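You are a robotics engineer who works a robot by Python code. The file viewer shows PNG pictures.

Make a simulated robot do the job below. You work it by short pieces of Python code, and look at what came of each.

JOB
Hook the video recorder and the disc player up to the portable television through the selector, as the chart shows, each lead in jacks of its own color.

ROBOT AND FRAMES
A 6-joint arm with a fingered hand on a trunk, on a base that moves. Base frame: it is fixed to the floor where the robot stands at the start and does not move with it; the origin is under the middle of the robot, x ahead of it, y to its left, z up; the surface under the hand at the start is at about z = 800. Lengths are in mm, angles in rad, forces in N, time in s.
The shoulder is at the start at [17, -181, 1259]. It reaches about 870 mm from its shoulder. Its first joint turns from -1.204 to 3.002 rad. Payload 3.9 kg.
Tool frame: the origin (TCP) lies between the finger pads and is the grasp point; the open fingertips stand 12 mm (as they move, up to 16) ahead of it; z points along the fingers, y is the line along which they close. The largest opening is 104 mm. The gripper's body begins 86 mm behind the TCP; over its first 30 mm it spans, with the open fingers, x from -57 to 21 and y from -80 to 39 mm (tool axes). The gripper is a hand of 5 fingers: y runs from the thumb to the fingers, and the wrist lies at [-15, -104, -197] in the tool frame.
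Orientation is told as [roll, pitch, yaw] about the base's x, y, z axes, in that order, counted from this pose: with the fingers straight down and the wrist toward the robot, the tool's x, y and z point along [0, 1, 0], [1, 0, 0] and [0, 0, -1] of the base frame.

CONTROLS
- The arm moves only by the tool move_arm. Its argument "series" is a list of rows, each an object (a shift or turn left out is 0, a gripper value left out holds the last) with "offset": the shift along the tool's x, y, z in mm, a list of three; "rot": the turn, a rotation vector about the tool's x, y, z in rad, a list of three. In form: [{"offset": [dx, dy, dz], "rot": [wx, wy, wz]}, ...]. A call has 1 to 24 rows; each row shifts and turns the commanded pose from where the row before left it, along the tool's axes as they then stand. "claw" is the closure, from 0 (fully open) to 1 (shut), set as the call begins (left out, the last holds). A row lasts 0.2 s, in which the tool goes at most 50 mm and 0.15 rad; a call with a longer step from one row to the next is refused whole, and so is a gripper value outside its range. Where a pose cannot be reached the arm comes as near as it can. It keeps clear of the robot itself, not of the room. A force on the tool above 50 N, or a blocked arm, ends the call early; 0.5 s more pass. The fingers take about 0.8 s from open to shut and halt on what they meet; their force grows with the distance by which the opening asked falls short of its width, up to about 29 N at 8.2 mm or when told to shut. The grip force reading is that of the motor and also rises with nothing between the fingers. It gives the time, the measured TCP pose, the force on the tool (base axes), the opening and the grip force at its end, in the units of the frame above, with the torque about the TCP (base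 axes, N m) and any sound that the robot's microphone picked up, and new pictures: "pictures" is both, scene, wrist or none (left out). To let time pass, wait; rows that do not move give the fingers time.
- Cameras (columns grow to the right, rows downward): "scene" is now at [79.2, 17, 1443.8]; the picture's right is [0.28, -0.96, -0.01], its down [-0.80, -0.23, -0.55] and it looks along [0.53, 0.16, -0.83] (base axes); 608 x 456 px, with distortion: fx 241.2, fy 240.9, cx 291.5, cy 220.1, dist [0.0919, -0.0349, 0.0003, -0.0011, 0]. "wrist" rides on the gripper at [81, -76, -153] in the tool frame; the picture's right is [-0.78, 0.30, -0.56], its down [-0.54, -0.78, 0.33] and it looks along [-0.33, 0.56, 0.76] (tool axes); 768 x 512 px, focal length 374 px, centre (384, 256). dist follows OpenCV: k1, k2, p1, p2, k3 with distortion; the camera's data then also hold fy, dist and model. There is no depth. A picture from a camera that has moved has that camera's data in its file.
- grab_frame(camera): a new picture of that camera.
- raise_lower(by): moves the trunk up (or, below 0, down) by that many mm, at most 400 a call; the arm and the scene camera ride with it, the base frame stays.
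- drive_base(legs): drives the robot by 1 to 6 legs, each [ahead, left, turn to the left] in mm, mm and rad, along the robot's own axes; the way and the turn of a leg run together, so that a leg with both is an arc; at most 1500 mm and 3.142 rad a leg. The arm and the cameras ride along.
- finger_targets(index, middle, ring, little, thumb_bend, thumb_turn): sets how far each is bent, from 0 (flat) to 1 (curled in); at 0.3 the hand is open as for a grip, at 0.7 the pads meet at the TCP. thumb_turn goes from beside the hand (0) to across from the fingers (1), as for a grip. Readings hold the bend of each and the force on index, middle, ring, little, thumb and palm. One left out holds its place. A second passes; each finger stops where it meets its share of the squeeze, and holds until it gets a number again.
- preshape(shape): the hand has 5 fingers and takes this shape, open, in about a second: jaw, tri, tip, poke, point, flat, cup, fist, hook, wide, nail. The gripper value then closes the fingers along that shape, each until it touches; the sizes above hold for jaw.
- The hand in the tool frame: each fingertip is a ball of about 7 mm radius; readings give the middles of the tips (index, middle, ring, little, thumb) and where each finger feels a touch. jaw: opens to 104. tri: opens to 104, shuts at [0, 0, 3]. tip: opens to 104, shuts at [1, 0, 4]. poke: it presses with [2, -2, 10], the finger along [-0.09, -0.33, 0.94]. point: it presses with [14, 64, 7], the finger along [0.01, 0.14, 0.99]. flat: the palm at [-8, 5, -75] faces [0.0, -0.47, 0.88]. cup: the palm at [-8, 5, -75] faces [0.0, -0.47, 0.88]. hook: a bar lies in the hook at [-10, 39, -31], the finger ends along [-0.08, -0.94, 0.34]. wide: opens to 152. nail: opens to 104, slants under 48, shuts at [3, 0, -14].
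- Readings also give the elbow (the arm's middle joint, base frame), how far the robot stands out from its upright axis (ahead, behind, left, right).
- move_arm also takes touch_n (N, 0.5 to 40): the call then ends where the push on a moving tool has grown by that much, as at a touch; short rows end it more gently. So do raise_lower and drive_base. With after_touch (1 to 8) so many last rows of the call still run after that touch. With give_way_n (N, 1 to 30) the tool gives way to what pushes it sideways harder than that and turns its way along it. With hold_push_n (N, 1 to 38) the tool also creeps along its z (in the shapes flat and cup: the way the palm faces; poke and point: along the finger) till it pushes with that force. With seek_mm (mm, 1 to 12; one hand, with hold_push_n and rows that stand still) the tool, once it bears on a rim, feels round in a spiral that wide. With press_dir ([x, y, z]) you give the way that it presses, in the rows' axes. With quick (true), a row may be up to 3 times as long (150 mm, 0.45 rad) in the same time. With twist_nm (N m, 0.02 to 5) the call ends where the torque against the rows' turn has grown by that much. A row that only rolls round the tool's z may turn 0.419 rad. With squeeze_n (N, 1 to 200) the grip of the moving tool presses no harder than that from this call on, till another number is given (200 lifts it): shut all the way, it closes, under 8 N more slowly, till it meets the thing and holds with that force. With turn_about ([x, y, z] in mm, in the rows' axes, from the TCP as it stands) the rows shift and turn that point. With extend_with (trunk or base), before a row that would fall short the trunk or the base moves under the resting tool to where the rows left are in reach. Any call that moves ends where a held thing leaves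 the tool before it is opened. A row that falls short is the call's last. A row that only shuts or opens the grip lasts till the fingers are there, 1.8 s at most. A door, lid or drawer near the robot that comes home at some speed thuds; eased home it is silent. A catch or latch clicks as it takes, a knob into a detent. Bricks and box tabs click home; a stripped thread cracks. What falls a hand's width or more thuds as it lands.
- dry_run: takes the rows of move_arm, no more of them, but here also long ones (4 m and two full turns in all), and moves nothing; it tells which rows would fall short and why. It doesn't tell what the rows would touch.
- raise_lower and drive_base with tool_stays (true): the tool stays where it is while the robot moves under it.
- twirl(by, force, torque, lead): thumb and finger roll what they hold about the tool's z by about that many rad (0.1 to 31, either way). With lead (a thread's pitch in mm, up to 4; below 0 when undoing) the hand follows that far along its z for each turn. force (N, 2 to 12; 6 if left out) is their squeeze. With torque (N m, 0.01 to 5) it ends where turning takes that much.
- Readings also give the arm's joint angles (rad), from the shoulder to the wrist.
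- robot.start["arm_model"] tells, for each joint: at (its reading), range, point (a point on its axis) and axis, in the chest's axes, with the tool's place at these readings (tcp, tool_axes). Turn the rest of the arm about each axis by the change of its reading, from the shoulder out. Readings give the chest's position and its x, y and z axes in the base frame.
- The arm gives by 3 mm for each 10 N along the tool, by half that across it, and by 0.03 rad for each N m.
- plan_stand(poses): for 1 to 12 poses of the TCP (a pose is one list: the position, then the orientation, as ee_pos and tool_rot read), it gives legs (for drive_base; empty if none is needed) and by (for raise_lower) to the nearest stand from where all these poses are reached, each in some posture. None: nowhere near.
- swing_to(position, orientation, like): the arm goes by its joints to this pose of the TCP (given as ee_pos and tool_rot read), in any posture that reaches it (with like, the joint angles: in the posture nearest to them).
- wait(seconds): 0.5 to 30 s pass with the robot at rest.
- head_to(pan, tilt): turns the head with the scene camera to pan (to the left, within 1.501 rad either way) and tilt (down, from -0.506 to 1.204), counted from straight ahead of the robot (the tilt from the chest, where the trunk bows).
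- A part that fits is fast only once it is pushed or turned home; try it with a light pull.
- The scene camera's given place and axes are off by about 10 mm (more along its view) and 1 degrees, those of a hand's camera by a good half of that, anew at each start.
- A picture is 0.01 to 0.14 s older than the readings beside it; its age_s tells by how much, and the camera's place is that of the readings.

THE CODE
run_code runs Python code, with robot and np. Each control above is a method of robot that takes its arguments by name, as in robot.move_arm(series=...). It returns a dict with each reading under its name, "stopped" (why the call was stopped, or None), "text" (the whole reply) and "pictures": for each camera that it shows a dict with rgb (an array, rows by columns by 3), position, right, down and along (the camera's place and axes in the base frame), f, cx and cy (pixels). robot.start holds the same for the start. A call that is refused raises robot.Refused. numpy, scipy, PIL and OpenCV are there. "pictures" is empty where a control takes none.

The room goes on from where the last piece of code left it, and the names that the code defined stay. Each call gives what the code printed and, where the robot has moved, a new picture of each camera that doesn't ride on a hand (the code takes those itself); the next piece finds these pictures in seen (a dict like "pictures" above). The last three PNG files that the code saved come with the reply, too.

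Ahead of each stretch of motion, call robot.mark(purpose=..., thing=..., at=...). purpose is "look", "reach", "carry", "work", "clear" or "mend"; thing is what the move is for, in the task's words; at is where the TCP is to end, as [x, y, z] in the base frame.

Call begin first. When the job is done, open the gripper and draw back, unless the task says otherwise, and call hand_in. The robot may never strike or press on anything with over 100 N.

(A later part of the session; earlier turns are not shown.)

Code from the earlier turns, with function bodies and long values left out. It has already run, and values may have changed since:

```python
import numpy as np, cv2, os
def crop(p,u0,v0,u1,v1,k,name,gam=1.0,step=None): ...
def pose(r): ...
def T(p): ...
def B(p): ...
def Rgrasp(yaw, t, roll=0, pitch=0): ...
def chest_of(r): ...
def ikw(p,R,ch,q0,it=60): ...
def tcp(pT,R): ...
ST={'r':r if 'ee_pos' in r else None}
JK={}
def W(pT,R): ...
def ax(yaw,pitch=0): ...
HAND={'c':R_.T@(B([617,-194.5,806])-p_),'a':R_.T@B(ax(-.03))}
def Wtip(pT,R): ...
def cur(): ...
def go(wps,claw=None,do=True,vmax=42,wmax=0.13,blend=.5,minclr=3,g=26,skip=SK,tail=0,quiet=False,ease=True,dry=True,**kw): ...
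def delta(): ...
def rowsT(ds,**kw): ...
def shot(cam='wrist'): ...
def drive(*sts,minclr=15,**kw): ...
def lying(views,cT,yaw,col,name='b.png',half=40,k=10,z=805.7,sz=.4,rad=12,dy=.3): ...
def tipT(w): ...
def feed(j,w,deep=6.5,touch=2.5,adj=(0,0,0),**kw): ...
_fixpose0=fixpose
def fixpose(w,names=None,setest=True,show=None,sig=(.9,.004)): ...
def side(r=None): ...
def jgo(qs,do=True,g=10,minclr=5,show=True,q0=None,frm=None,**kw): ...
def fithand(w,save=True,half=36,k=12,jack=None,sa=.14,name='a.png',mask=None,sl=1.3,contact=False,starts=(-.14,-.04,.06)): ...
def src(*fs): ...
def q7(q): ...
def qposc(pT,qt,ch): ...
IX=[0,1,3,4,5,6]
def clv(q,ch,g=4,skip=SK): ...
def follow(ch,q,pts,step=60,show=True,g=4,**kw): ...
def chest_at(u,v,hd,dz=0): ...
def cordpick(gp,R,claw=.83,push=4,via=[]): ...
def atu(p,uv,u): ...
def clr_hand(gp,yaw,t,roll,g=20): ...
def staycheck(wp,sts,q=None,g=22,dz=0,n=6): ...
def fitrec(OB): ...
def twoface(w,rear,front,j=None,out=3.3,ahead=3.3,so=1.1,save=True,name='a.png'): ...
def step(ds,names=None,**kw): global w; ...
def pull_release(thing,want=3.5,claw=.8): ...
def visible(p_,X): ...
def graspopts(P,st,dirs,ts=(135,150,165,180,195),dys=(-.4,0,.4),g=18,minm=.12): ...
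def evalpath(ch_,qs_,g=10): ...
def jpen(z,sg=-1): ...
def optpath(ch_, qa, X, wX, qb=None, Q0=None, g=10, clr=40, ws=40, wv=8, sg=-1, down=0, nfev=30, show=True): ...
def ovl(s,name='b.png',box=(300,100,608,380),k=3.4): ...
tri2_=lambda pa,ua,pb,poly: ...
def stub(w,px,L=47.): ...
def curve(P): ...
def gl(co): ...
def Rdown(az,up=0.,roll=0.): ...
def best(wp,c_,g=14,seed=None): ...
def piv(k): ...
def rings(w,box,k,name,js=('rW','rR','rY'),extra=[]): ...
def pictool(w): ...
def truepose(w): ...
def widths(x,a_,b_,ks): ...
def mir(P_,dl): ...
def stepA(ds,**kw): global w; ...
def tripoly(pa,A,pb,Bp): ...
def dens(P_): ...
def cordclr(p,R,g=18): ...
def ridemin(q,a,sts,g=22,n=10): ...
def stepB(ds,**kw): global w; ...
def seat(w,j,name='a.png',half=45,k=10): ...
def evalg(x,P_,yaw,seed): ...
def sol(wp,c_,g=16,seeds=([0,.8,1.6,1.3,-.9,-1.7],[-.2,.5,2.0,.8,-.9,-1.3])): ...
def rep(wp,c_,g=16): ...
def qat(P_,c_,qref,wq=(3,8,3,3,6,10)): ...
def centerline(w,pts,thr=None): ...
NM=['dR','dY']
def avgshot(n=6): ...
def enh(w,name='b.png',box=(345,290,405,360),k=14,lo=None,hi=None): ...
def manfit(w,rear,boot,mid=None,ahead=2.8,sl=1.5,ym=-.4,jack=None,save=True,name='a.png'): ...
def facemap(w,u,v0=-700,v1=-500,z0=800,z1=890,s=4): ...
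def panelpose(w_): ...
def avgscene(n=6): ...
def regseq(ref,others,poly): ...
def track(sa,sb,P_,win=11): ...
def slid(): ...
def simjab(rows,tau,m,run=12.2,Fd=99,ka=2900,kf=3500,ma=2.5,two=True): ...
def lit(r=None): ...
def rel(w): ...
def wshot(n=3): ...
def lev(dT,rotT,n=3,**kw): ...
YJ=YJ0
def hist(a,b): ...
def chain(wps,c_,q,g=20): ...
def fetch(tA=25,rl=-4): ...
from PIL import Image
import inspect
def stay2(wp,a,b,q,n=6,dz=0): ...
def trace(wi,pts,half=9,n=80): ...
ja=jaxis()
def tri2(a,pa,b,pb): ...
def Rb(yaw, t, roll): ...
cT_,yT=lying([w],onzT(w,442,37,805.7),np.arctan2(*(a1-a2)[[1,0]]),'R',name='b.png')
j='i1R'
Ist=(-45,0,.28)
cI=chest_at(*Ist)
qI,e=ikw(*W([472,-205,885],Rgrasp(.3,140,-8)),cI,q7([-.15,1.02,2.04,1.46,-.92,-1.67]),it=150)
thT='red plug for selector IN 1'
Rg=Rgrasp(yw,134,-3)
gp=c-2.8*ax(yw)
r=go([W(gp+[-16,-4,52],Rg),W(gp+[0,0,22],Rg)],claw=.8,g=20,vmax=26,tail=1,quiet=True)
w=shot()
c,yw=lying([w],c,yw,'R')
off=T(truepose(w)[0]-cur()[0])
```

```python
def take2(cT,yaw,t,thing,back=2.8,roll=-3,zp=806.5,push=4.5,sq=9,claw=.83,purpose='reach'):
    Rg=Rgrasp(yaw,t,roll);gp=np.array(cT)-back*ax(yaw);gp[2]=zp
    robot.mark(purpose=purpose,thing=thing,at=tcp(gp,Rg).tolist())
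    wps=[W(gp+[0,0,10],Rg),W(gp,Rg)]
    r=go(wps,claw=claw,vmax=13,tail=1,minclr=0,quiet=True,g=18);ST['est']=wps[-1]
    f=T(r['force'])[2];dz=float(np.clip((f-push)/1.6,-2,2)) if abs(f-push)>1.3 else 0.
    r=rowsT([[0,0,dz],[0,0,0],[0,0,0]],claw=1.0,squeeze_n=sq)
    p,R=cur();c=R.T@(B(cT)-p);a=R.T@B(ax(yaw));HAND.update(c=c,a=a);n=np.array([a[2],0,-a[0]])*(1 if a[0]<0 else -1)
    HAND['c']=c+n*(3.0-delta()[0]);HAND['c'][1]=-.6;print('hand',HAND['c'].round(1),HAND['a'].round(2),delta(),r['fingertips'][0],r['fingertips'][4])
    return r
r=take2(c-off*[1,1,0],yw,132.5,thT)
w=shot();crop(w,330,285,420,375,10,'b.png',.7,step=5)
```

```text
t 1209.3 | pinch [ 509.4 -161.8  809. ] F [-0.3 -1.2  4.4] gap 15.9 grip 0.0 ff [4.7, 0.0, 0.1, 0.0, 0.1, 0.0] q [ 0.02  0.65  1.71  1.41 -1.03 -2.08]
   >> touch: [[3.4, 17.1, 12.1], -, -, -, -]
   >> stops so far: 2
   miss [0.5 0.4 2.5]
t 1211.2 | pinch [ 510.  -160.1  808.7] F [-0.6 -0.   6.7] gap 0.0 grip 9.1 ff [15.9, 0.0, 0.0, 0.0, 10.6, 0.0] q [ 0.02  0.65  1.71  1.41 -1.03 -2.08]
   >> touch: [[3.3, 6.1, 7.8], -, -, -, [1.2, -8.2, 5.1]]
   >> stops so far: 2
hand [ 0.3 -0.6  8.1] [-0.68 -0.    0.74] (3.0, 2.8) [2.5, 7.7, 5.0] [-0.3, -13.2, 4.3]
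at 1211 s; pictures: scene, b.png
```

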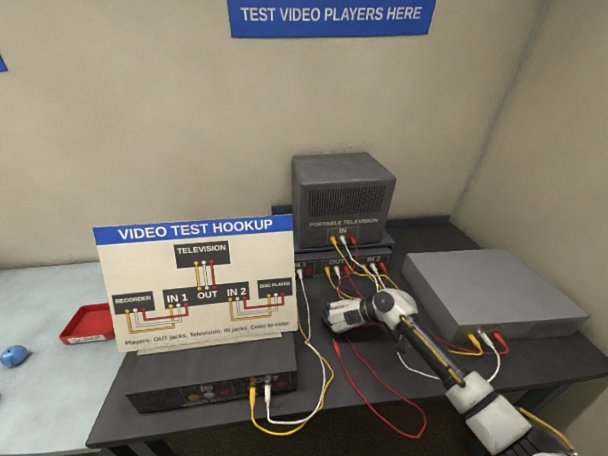

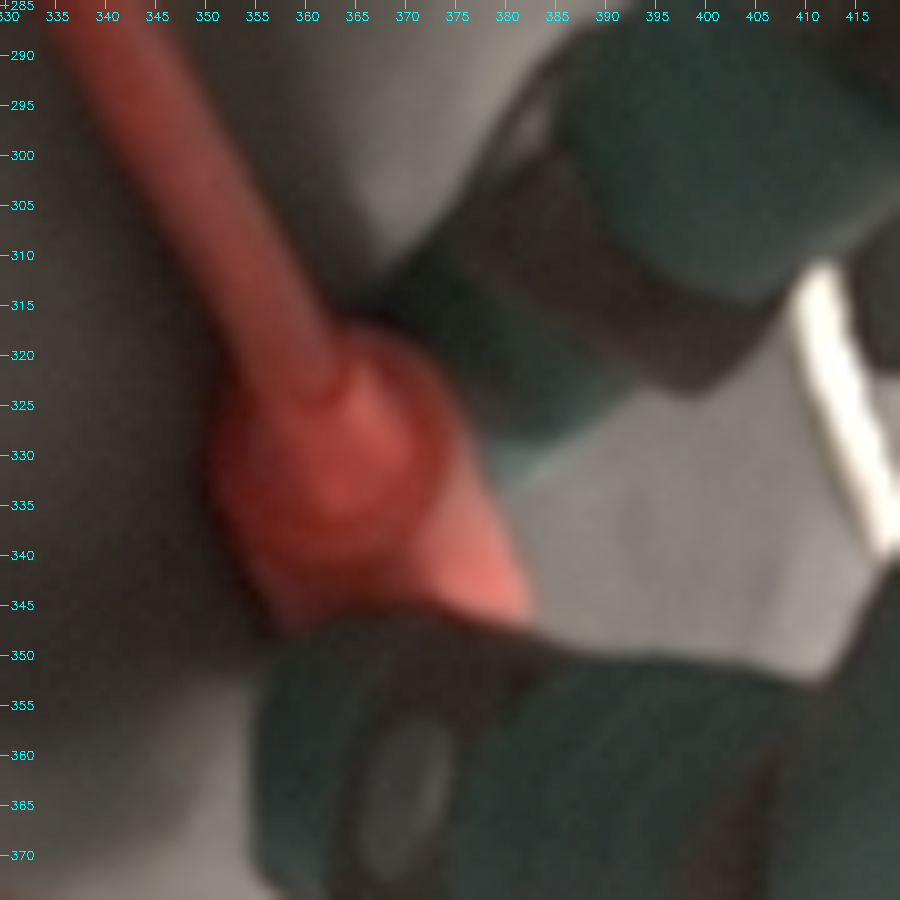

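```python
robot.mark(purpose='carry',thing=thT,at=Wtip(JK[j]-9*ja,Rgrasp(YJ,135,6))[0].tolist())
a_=ax(yw);r=rowsT([[0,0,3],[0,0,4]+a_*1.,[0,0,5]+a_*3,[0,0,5]+a_*4,[0,0,3]+a_*3]);print(r['fingertips'][0],r['fingertips'][4])
w=shot();crop(w,330,285,420,375,10,'b.png',.7,step=5);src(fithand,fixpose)
```

```text
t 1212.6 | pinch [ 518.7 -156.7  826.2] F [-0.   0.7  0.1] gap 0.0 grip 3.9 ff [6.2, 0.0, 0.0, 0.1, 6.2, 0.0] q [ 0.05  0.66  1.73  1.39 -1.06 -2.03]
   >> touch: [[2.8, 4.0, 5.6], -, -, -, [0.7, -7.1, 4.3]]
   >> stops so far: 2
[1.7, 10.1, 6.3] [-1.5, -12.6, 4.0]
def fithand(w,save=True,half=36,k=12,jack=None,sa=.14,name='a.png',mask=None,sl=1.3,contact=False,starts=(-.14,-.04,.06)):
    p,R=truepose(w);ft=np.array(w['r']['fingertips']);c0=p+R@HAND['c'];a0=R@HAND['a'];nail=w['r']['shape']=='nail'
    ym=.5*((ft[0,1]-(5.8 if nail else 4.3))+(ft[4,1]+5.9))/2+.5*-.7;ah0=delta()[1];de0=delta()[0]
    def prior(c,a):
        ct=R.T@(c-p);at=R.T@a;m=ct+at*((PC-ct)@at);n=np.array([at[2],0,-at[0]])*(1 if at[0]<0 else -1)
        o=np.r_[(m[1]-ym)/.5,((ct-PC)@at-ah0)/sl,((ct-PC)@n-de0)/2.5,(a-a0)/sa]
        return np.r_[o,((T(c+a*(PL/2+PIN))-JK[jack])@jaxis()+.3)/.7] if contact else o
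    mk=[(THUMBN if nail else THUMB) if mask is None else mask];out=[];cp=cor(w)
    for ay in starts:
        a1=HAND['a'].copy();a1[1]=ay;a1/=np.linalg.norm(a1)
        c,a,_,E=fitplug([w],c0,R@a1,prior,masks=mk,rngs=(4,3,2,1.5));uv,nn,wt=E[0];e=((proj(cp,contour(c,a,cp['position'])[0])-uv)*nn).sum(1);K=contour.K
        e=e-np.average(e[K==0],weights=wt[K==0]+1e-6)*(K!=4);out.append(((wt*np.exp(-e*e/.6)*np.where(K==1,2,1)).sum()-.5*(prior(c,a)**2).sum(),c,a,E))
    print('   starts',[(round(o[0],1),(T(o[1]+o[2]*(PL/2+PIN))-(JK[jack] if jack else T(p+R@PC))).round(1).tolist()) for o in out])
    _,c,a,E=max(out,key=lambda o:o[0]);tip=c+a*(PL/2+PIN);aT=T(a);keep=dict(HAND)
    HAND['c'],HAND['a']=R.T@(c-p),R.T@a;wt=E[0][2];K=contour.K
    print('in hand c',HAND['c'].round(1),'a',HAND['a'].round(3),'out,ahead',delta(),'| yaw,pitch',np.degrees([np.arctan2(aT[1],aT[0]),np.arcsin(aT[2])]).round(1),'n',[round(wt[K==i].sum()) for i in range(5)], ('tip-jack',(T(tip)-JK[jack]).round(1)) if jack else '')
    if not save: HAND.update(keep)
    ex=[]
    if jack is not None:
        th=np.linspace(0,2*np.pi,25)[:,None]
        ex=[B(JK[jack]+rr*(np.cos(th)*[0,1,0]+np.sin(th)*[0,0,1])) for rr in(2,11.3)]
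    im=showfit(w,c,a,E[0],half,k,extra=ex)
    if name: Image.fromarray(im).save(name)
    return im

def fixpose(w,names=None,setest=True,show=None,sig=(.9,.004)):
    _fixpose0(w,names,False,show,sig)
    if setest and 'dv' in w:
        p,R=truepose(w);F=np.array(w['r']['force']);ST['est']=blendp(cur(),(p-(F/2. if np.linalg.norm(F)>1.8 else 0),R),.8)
at 1213 s; pictures: scene, b.png
```

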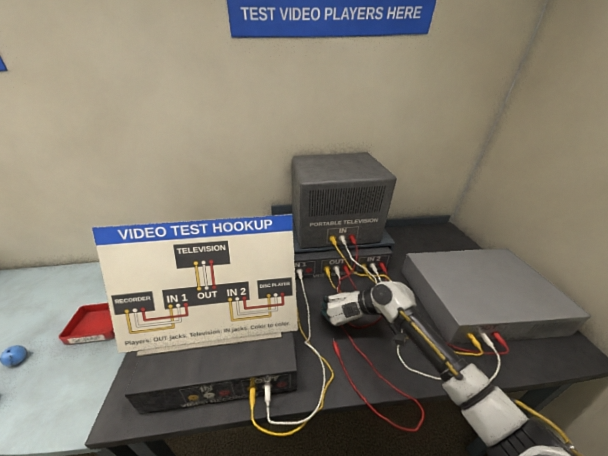

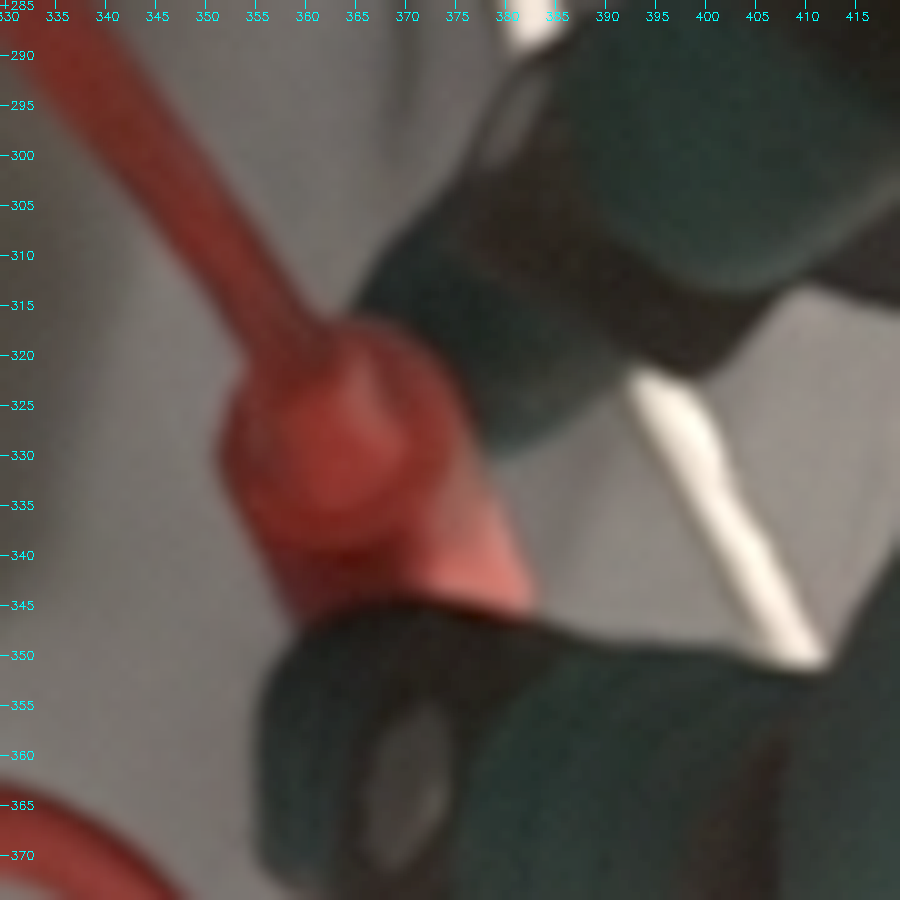

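```python
w=avgshot();im=fithand(w,sa=.05);print(NM)
RJ=Rgrasp(YJ,133.5,6)
wps=[W([560,-141,836],Rgrasp(.3,131,0)),W([600,-130,843],Rgrasp(.14,132,4)),Wtip(JK[j]-9*ja,RJ)]
ps=go(wps,do=False,vmax=11,wmax=.05,g=9);print([cordclr(*p_) for p_ in ps[::3]])
```

```text
starts [(np.float64(25.9), [27.1, 10.7, -4.9]), (np.float64(24.7), [26.8, 10.8, -5.0]), (np.float64(25.5), [26.9, 10.8, -4.9])]
in hand c [ 1.5 -0.8 10.5] a [-0.697  0.029  0.716] out,ahead (5.6, 3.6) | yaw,pitch [24.1  1.4] n [22, 4, 1, 2, 0] 
['dR', 'dY']
rows 13 ik err 0.0 jump 0.04 q end [ 0.36  0.42  0.    1.44  1.09 -0.95 -1.76] [(11.0, 'idx', 'p_i1W', 12), (36.0, 'curl', 'sel', 12), (37.0, 'curl', 'p_i1Y', 12), (38.0, 'thb', 'p_oY', 11)]
every row is in reach
[(6, 'thb', 'red1'), (3, 'thb', 'red1'), (5, 'thb', 'red1'), (9, 'thb', 'red1'), (14, 'thb', 'red1')]
at 1213 s; pictures: scene, a.png
```

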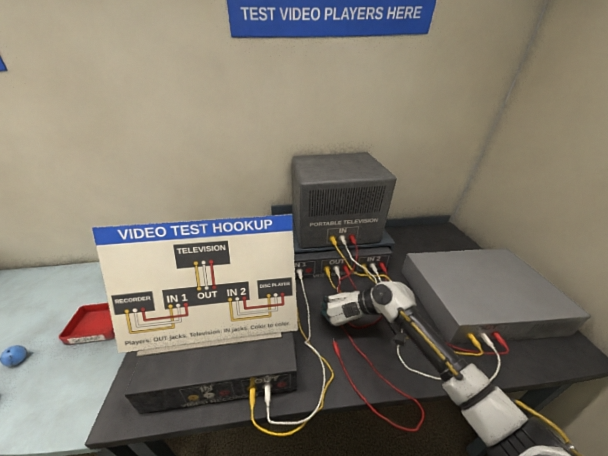

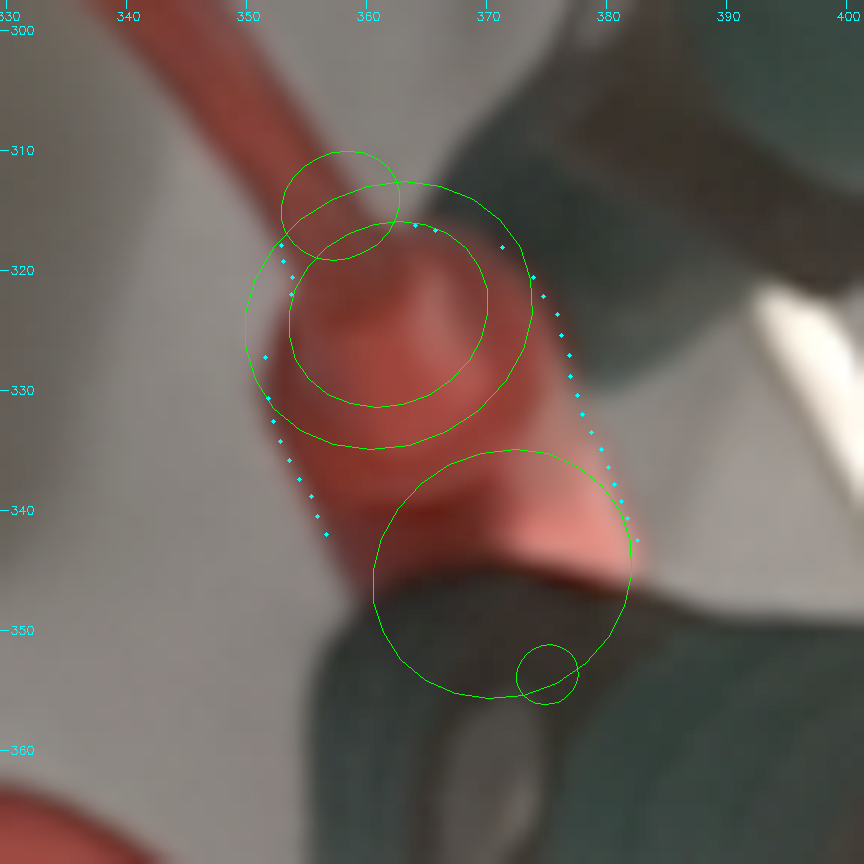

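```python
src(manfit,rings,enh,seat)
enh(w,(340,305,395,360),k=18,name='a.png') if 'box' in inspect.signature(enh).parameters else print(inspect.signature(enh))
```

```text
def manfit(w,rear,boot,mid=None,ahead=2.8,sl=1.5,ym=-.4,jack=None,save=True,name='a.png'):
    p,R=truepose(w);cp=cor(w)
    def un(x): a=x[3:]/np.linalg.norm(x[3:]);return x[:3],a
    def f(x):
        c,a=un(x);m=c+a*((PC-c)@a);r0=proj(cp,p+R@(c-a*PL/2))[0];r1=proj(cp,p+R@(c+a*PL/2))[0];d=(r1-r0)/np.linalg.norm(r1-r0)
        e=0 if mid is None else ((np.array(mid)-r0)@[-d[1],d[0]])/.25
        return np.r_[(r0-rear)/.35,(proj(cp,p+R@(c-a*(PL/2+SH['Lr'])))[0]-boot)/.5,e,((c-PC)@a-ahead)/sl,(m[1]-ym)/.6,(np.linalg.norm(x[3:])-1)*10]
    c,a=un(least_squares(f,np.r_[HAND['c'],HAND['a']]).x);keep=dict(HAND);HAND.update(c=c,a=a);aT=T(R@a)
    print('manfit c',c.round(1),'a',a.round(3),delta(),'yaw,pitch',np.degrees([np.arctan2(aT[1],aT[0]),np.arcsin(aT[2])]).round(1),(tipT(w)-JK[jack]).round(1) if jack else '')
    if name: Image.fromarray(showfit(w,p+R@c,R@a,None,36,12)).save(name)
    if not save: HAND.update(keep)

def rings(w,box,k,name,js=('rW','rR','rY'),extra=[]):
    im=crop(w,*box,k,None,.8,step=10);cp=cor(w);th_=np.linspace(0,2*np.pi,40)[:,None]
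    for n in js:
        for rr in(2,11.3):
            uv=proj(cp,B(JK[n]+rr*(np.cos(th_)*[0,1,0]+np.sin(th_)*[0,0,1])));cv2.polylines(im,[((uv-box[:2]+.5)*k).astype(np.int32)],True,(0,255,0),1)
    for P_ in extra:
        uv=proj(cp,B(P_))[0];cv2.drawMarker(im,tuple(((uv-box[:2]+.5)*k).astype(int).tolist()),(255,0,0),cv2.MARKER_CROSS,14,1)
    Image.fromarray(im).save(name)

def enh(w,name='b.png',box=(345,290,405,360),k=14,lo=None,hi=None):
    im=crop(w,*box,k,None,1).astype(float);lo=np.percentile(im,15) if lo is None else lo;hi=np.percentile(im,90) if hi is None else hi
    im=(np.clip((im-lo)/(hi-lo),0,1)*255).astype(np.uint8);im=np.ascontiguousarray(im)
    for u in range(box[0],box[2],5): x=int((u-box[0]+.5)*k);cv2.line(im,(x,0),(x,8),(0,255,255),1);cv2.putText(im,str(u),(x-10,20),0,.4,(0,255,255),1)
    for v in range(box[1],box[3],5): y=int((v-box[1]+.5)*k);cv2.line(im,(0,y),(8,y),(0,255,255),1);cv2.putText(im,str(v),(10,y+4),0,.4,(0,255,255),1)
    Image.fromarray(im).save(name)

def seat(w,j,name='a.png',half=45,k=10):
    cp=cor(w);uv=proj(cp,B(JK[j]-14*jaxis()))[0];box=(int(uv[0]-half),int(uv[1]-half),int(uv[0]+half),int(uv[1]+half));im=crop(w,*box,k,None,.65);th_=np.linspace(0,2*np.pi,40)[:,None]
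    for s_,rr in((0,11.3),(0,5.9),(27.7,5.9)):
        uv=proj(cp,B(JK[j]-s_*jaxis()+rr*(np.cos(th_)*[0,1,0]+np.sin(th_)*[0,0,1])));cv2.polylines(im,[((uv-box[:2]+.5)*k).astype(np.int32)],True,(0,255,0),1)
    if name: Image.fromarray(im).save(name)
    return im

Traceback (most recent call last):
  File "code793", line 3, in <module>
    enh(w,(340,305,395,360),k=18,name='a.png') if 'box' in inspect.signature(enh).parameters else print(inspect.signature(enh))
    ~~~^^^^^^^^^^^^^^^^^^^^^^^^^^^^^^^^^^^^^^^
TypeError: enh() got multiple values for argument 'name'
at 1213 s; pictures: none, as the robot has not moved
```

```python
enh(w,'b.png',(342,305,392,355),18,lo=15,hi=170)
manfit(w,(362.4,327.7),(359.3,320.0),mid=(369.5,343))
```

```text
manfit c [ 0.9 -1.1 11.7] a [-0.644  0.11   0.757] (5.6, 5.1) yaw,pitch [28.5 -2.6]
at 1213 s; pictures: b.png, a.png
```

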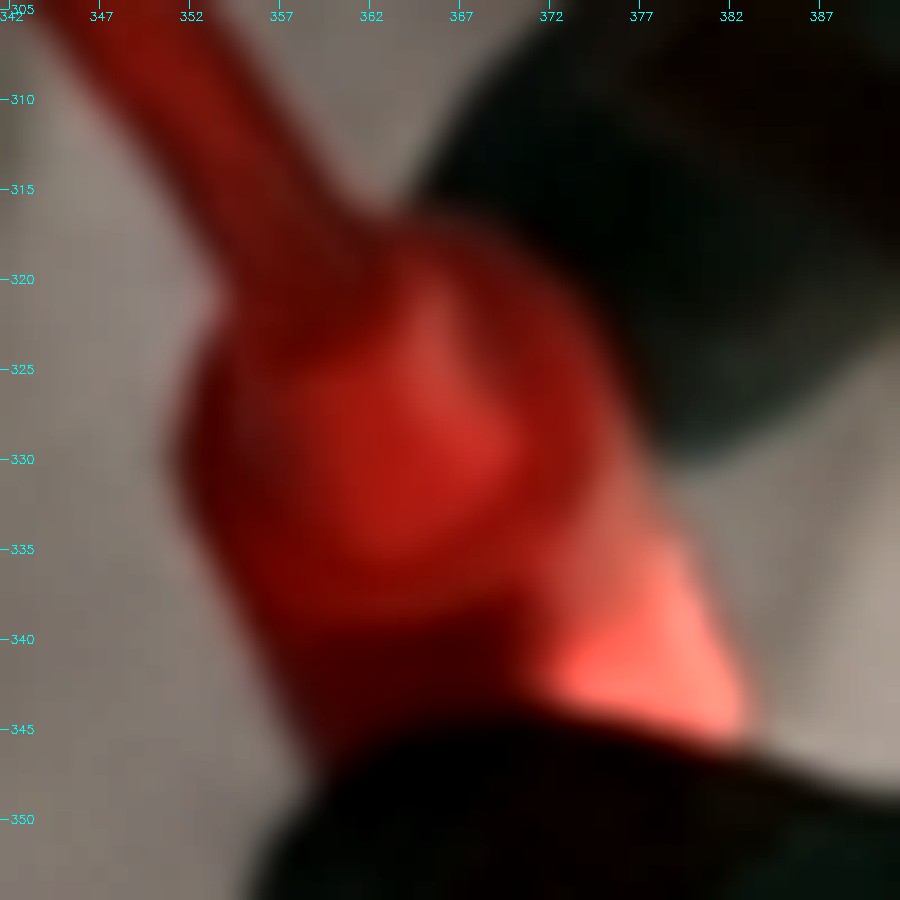

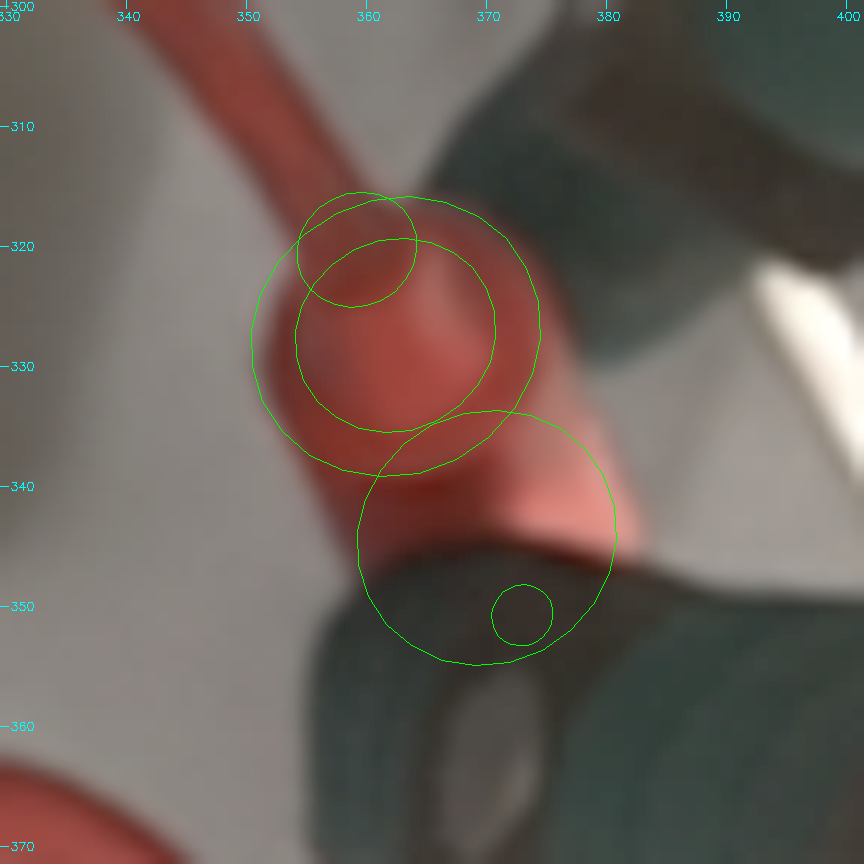

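```python
manfit(w,(363.0,327.7),(359.0,320.2),mid=(368.4,339.8),ym=-1.3,name=None)
ay=np.arcsin(HAND['a'][1]);RJ=Rgrasp(YJ-.6*ay,132,6)
wps=[W([560,-142,836],Rgrasp(.27,131,0)),W([600,-131,843],Rgrasp(.1,131,4)),Wtip(JK[j]-10*ja,RJ)]
r=go(wps,vmax=11,wmax=.05,g=9,tail=1)
NM=['i1R'];w=avgshot();Image.fromarray(w['rgb']).save('a.png');enh(w,'b.png',(342,305,402,365),15,lo=15,hi=170)
```

```text
manfit c [ 0.9 -1.6 10.7] a [-0.657  0.1    0.747] (5.1, 4.2) yaw,pitch [28.  -1.7] 
rows 13 ik err 0.0 jump 0.05 q end [ 0.32  0.39  0.    1.49  1.01 -0.88 -1.69] [(10.0, 'idx', 'p_i1W', 12), (36.0, 'curl', 'p_i1Y', 12), (40.0, 'curl', 'sel', 12), (41.0, 'thb', 'p_oY', 11)]
t 1215.5 | pinch [ 634.2 -123.8  846.4] F [-0.4  0.4 -1. ] gap 0.0 grip 3.6 ff [6.1, 0.1, 0.0, 0.1, 6.2, 0.0] q [ 0.32  0.38  1.5   0.98 -0.89 -1.68]
   >> touch: [[3.1, 3.6, 6.1], -, -, -, [1.3, -7.3, 4.7]]
   >> stops so far: 2
at 1216 s; pictures: scene, a.png, b.png
```

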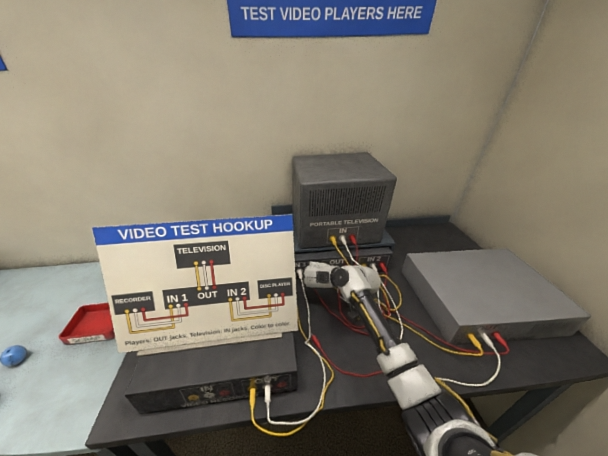

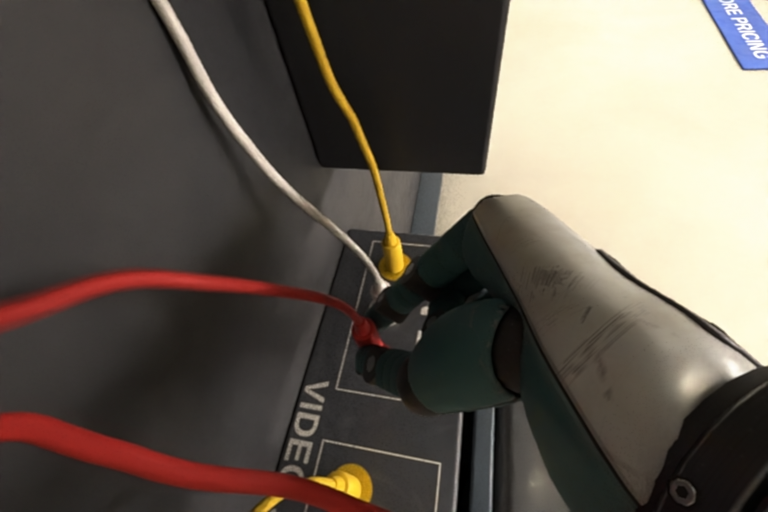

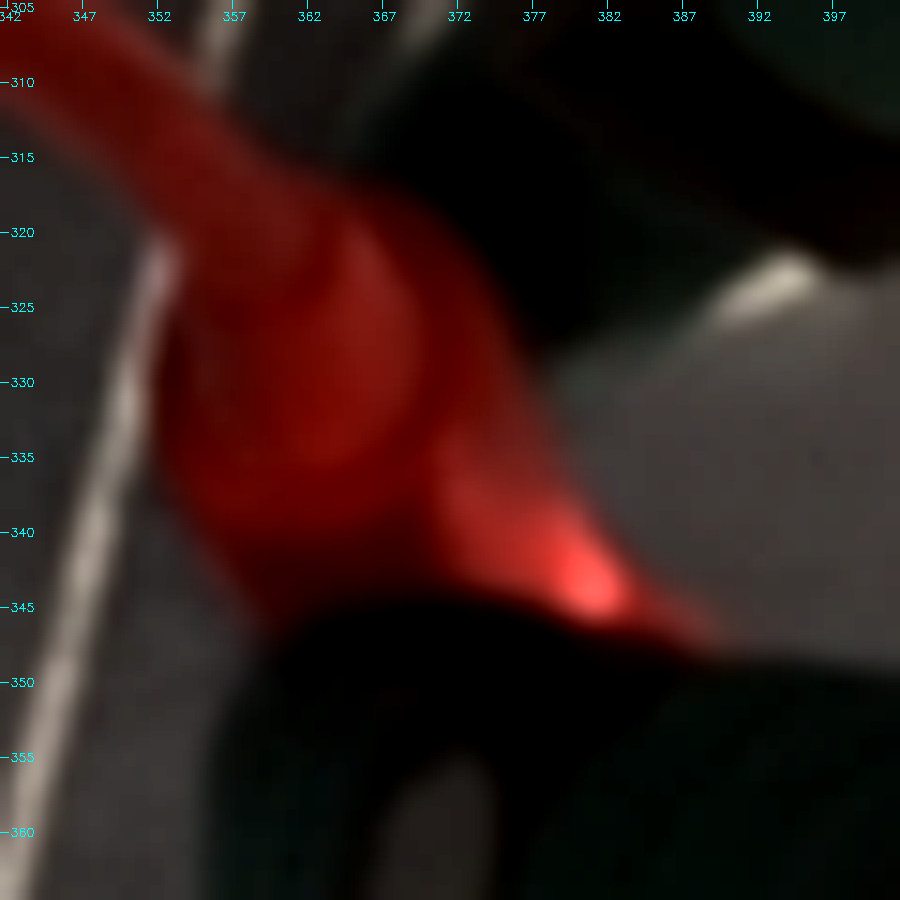

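```python
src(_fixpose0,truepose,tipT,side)
NM=['i1Y','oY'];fixpose(w,names=NM,sig=(2,.005),setest=False,show='b.png')
rings(w,(320,235,430,510),4,'a.png',js=('i1Y','i1W','i1R','oY'))
```

```text
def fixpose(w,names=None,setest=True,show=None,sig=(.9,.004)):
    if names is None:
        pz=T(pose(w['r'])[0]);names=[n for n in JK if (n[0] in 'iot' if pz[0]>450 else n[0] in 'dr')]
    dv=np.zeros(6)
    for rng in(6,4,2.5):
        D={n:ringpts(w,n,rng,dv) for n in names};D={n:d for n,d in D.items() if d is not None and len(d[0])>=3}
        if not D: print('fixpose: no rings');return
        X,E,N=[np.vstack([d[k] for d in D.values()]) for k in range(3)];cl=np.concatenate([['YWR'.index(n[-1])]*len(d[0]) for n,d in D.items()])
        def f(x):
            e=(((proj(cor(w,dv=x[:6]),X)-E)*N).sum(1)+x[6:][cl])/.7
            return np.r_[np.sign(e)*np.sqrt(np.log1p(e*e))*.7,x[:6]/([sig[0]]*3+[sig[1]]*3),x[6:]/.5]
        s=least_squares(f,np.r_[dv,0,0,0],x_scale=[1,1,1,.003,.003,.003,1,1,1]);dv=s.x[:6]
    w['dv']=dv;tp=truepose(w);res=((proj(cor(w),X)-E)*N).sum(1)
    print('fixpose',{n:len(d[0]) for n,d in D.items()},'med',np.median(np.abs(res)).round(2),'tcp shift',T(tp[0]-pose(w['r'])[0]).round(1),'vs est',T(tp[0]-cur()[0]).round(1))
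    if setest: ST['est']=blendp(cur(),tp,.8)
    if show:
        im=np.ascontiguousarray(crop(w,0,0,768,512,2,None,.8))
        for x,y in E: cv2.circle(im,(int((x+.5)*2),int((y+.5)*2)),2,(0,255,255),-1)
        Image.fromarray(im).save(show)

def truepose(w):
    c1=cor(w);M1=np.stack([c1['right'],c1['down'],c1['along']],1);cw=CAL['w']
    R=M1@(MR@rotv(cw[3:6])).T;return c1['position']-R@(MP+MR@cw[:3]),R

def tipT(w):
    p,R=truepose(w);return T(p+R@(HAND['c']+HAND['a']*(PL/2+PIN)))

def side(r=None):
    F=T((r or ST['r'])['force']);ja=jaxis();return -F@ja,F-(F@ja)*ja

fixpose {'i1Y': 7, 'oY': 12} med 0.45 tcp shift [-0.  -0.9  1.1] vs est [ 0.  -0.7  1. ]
at 1216 s; pictures: b.png, a.png
```

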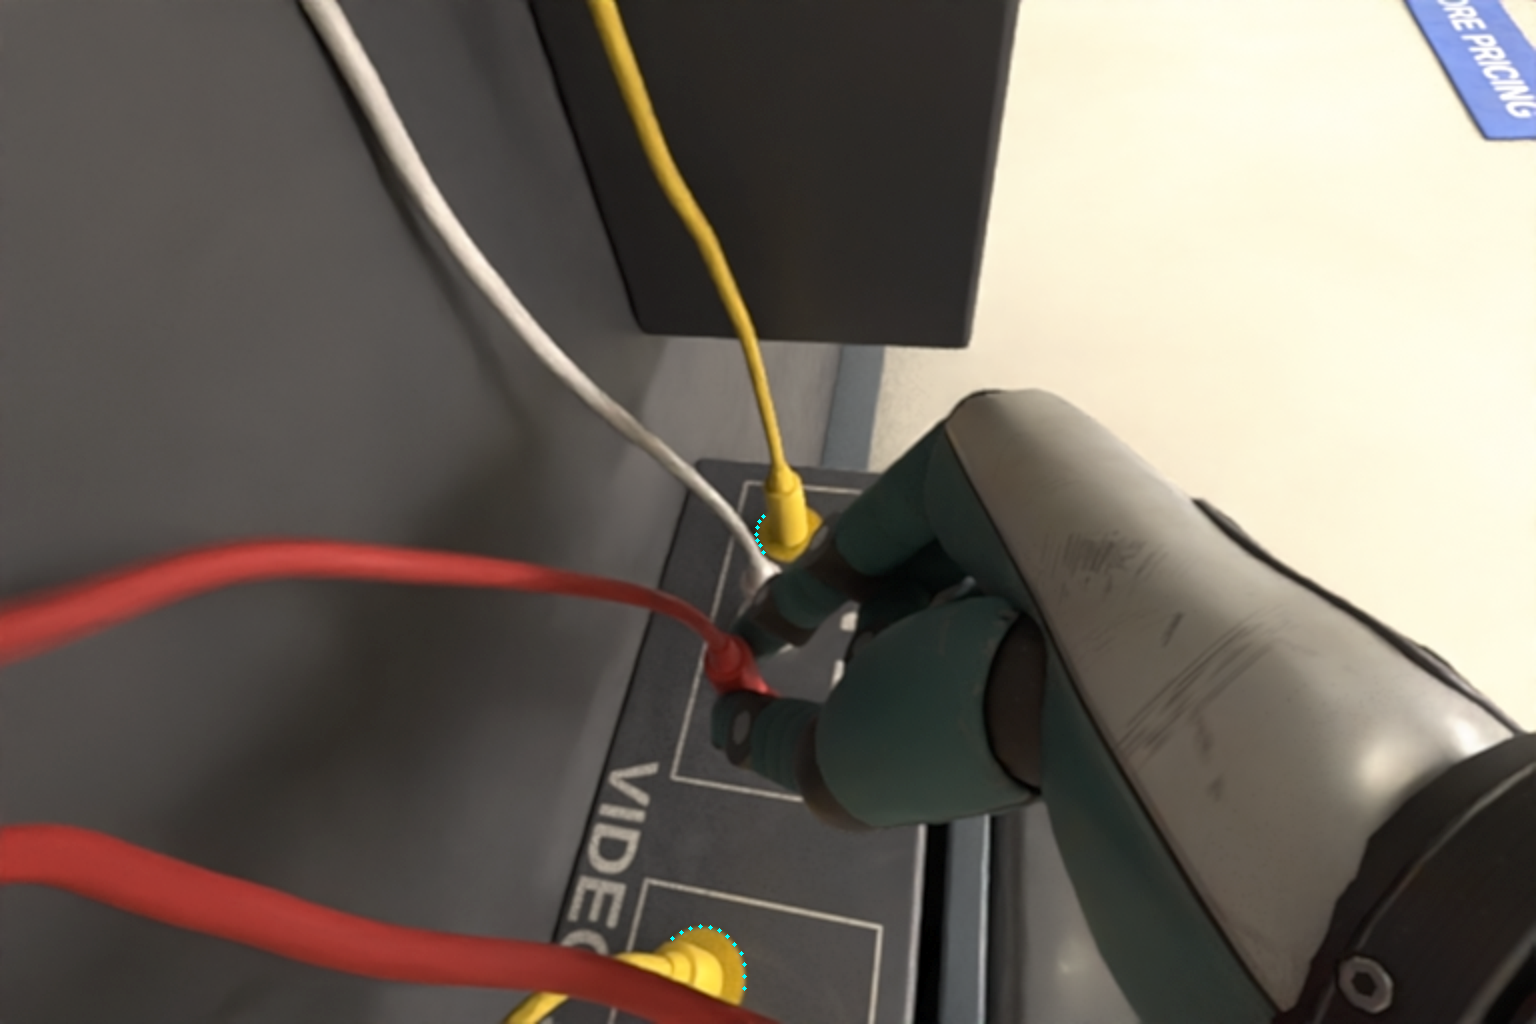

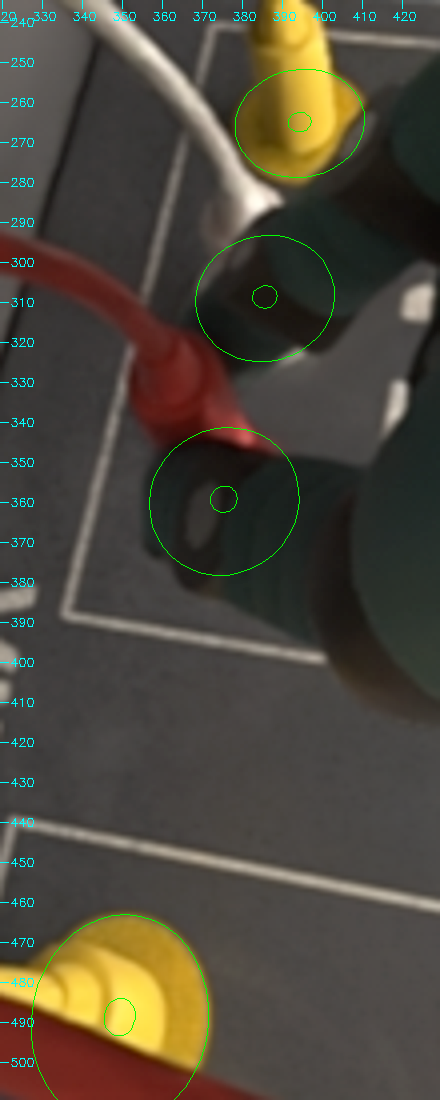

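```python
manfit(w,(362.8,328.0),(358.5,320.3),mid=(368.4,339.8),ym=-1.6,jack=j,name='b.png')
im=fithand(w,save=False,jack=j,sa=.06,starts=(.03,.08,.12))
```

```text
manfit c [ 0.8 -1.9 10.6] a [-0.672  0.092  0.734] (5.0, 4.1) yaw,pitch [2.4 1.1] [-9.4  0.5  0.9]
   starts [(np.float64(20.0), [-7.2, 1.4, 0.3]), (np.float64(18.7), [-7.1, 1.3, 0.4]), (np.float64(17.0), [-7.4, 2.0, -0.3])]
in hand c [-0.3 -1.  12.6] a [-0.666  0.096  0.74 ] out,ahead (5.5, 6.4) | yaw,pitch [2.6 0.7] n [21, 2, 1, 8, 0] ('tip-jack', array([-7.2,  1.4,  0.3]))
at 1216 s; pictures: b.png, a.png
```

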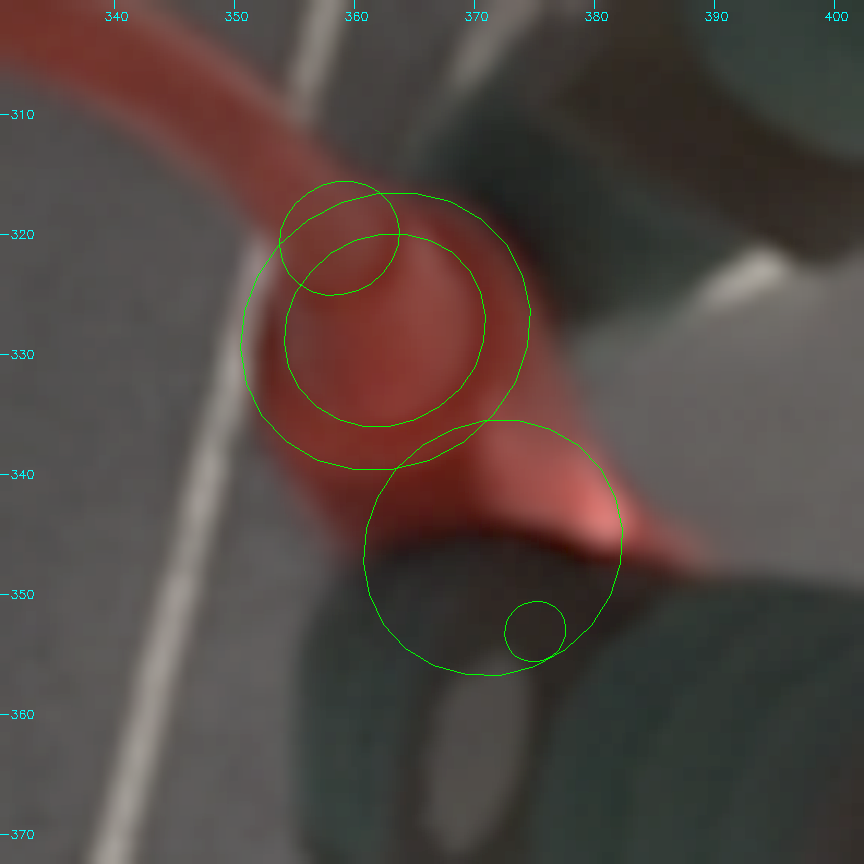

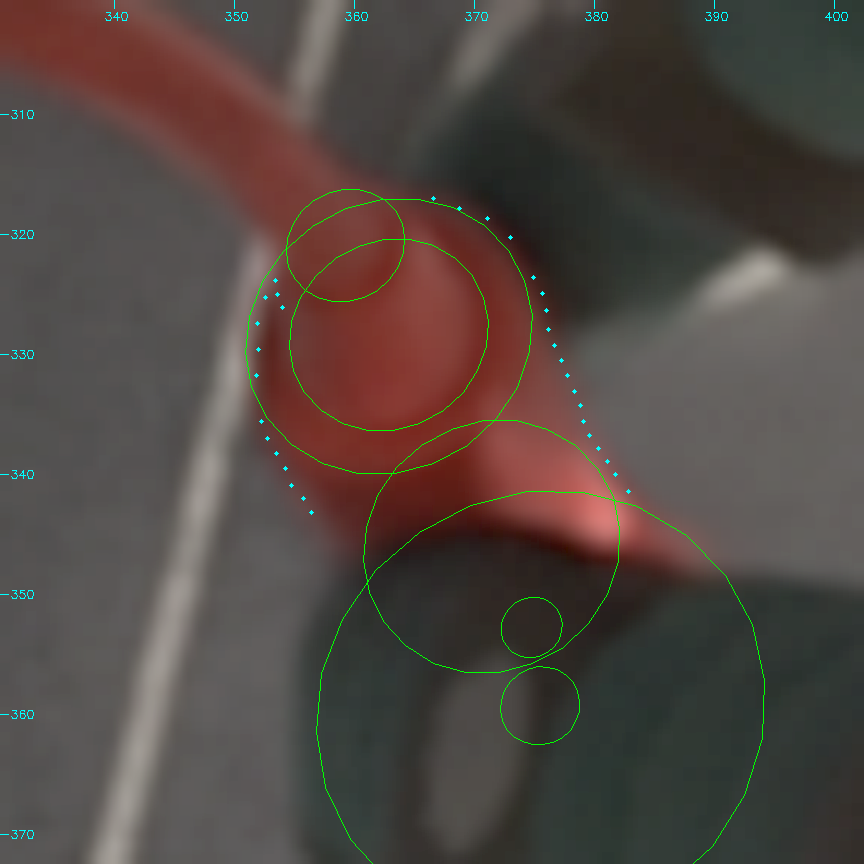

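```python
robot.mark(purpose='work',thing=thT,at=Wtip(JK[j]+14*ja,RJ)[0].tolist())
r=feed(j,w,adj=(0,-.3,.4),deep=7,touch=3)
if r['stopped']: ST['est']=pose(r)
w=avgshot();fixpose(w,names=NM,sig=(2,.005),setest=False);print((tipT(w)-JK[j]).round(1));enh(w,'b.png',(342,305,402,365),15,lo=15,hi=170)
```

```text
t 1218.4 | pinch [ 648.1 -125.   847. ] F [-0.2  1.2 -0.2] gap 0.0 grip 5.6 ff [8.8, 0.0, 0.0, 0.0, 8.1, 0.0] q [ 0.38  0.38  1.43  1.   -0.89 -1.72]
   >> touch: [[2.5, 3.8, 5.7], -, -, -, [1.4, -8.1, 4.5]]
   >> stops so far: 2
   >> stopped in row 6: the force on the tool changed by as much as was asked; the commanded pose now lies on the row's line, as far along as the tool got
fixpose {'i1Y': 13, 'oY': 12} med 0.49 tcp shift [ 0.3 -0.5 -0. ] vs est [ 0.3 -0.5 -0. ]
[ 4.8 -0.2  0.4]
at 1218 s; pictures: scene, b.png
```

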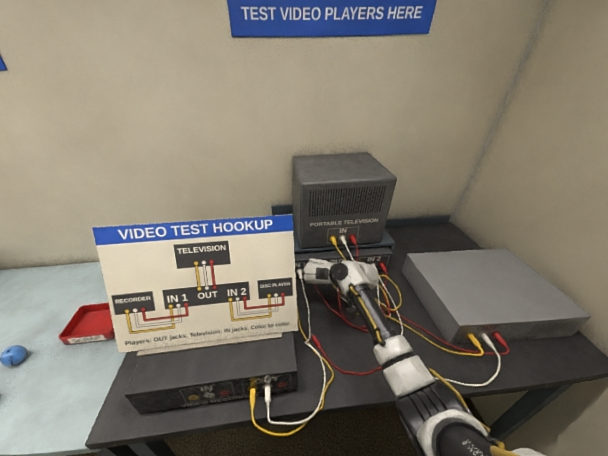

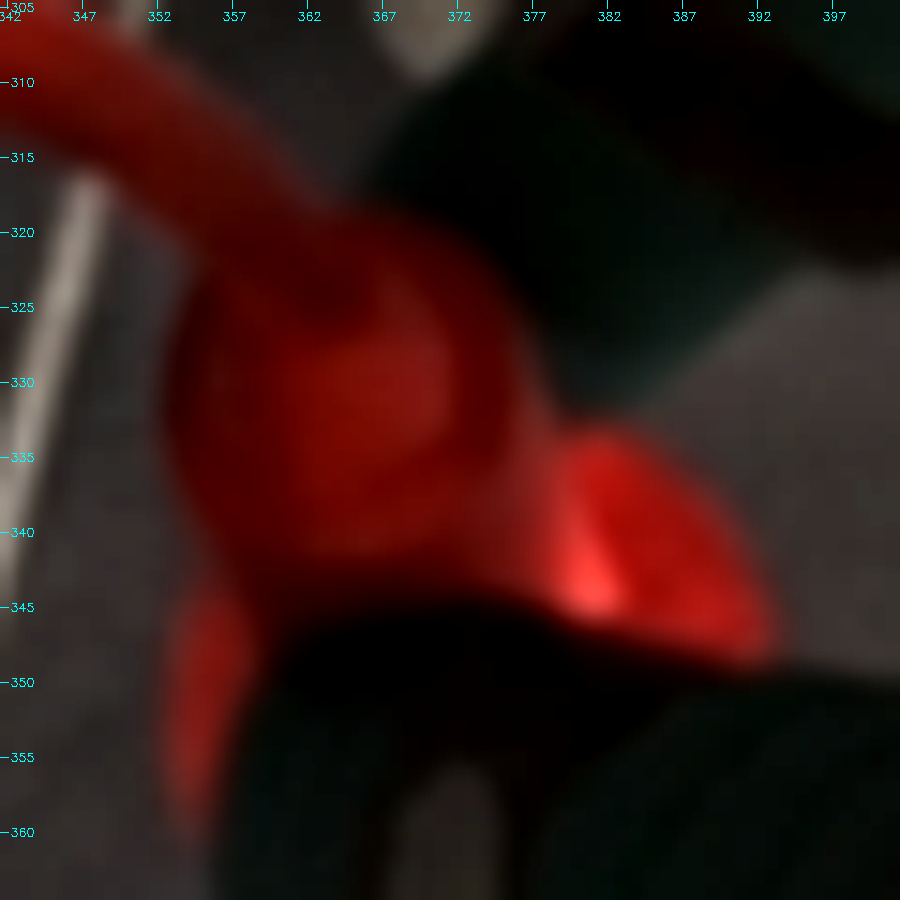

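```python
r=stepB([[1.8,.3,0],[1.4,.2,0]],claw=1.0,squeeze_n=10)
```

```text
t 1219.7 | pinch [ 652.7 -126.4  847.8] F [-2.1 -1.6  1.1] gap 0.0 grip 8.6 ff [10.1, 0.0, 0.0, 0.0, 10.7, 0.0] q [ 0.39  0.37  1.41  1.   -0.89 -1.72]
   >> touch: [[5.6, 2.2, 6.3], -, -, -, [0.8, -7.9, 6.4]]
   >> stops so far: 2
   mean [-2.2 -0.   0.3] [7.6, 7.4, 4.9] [-1.5, -10.9, 4.1]
fixpose {'i1Y': 12, 'oY': 12} med 0.48 tcp shift [-1.5  1.3 -1.1] vs est [-0.1 -0.6 -0.3]
   d [22.1 -0.7 -4.7]
at 1220 s; pictures: scene, a.png
```

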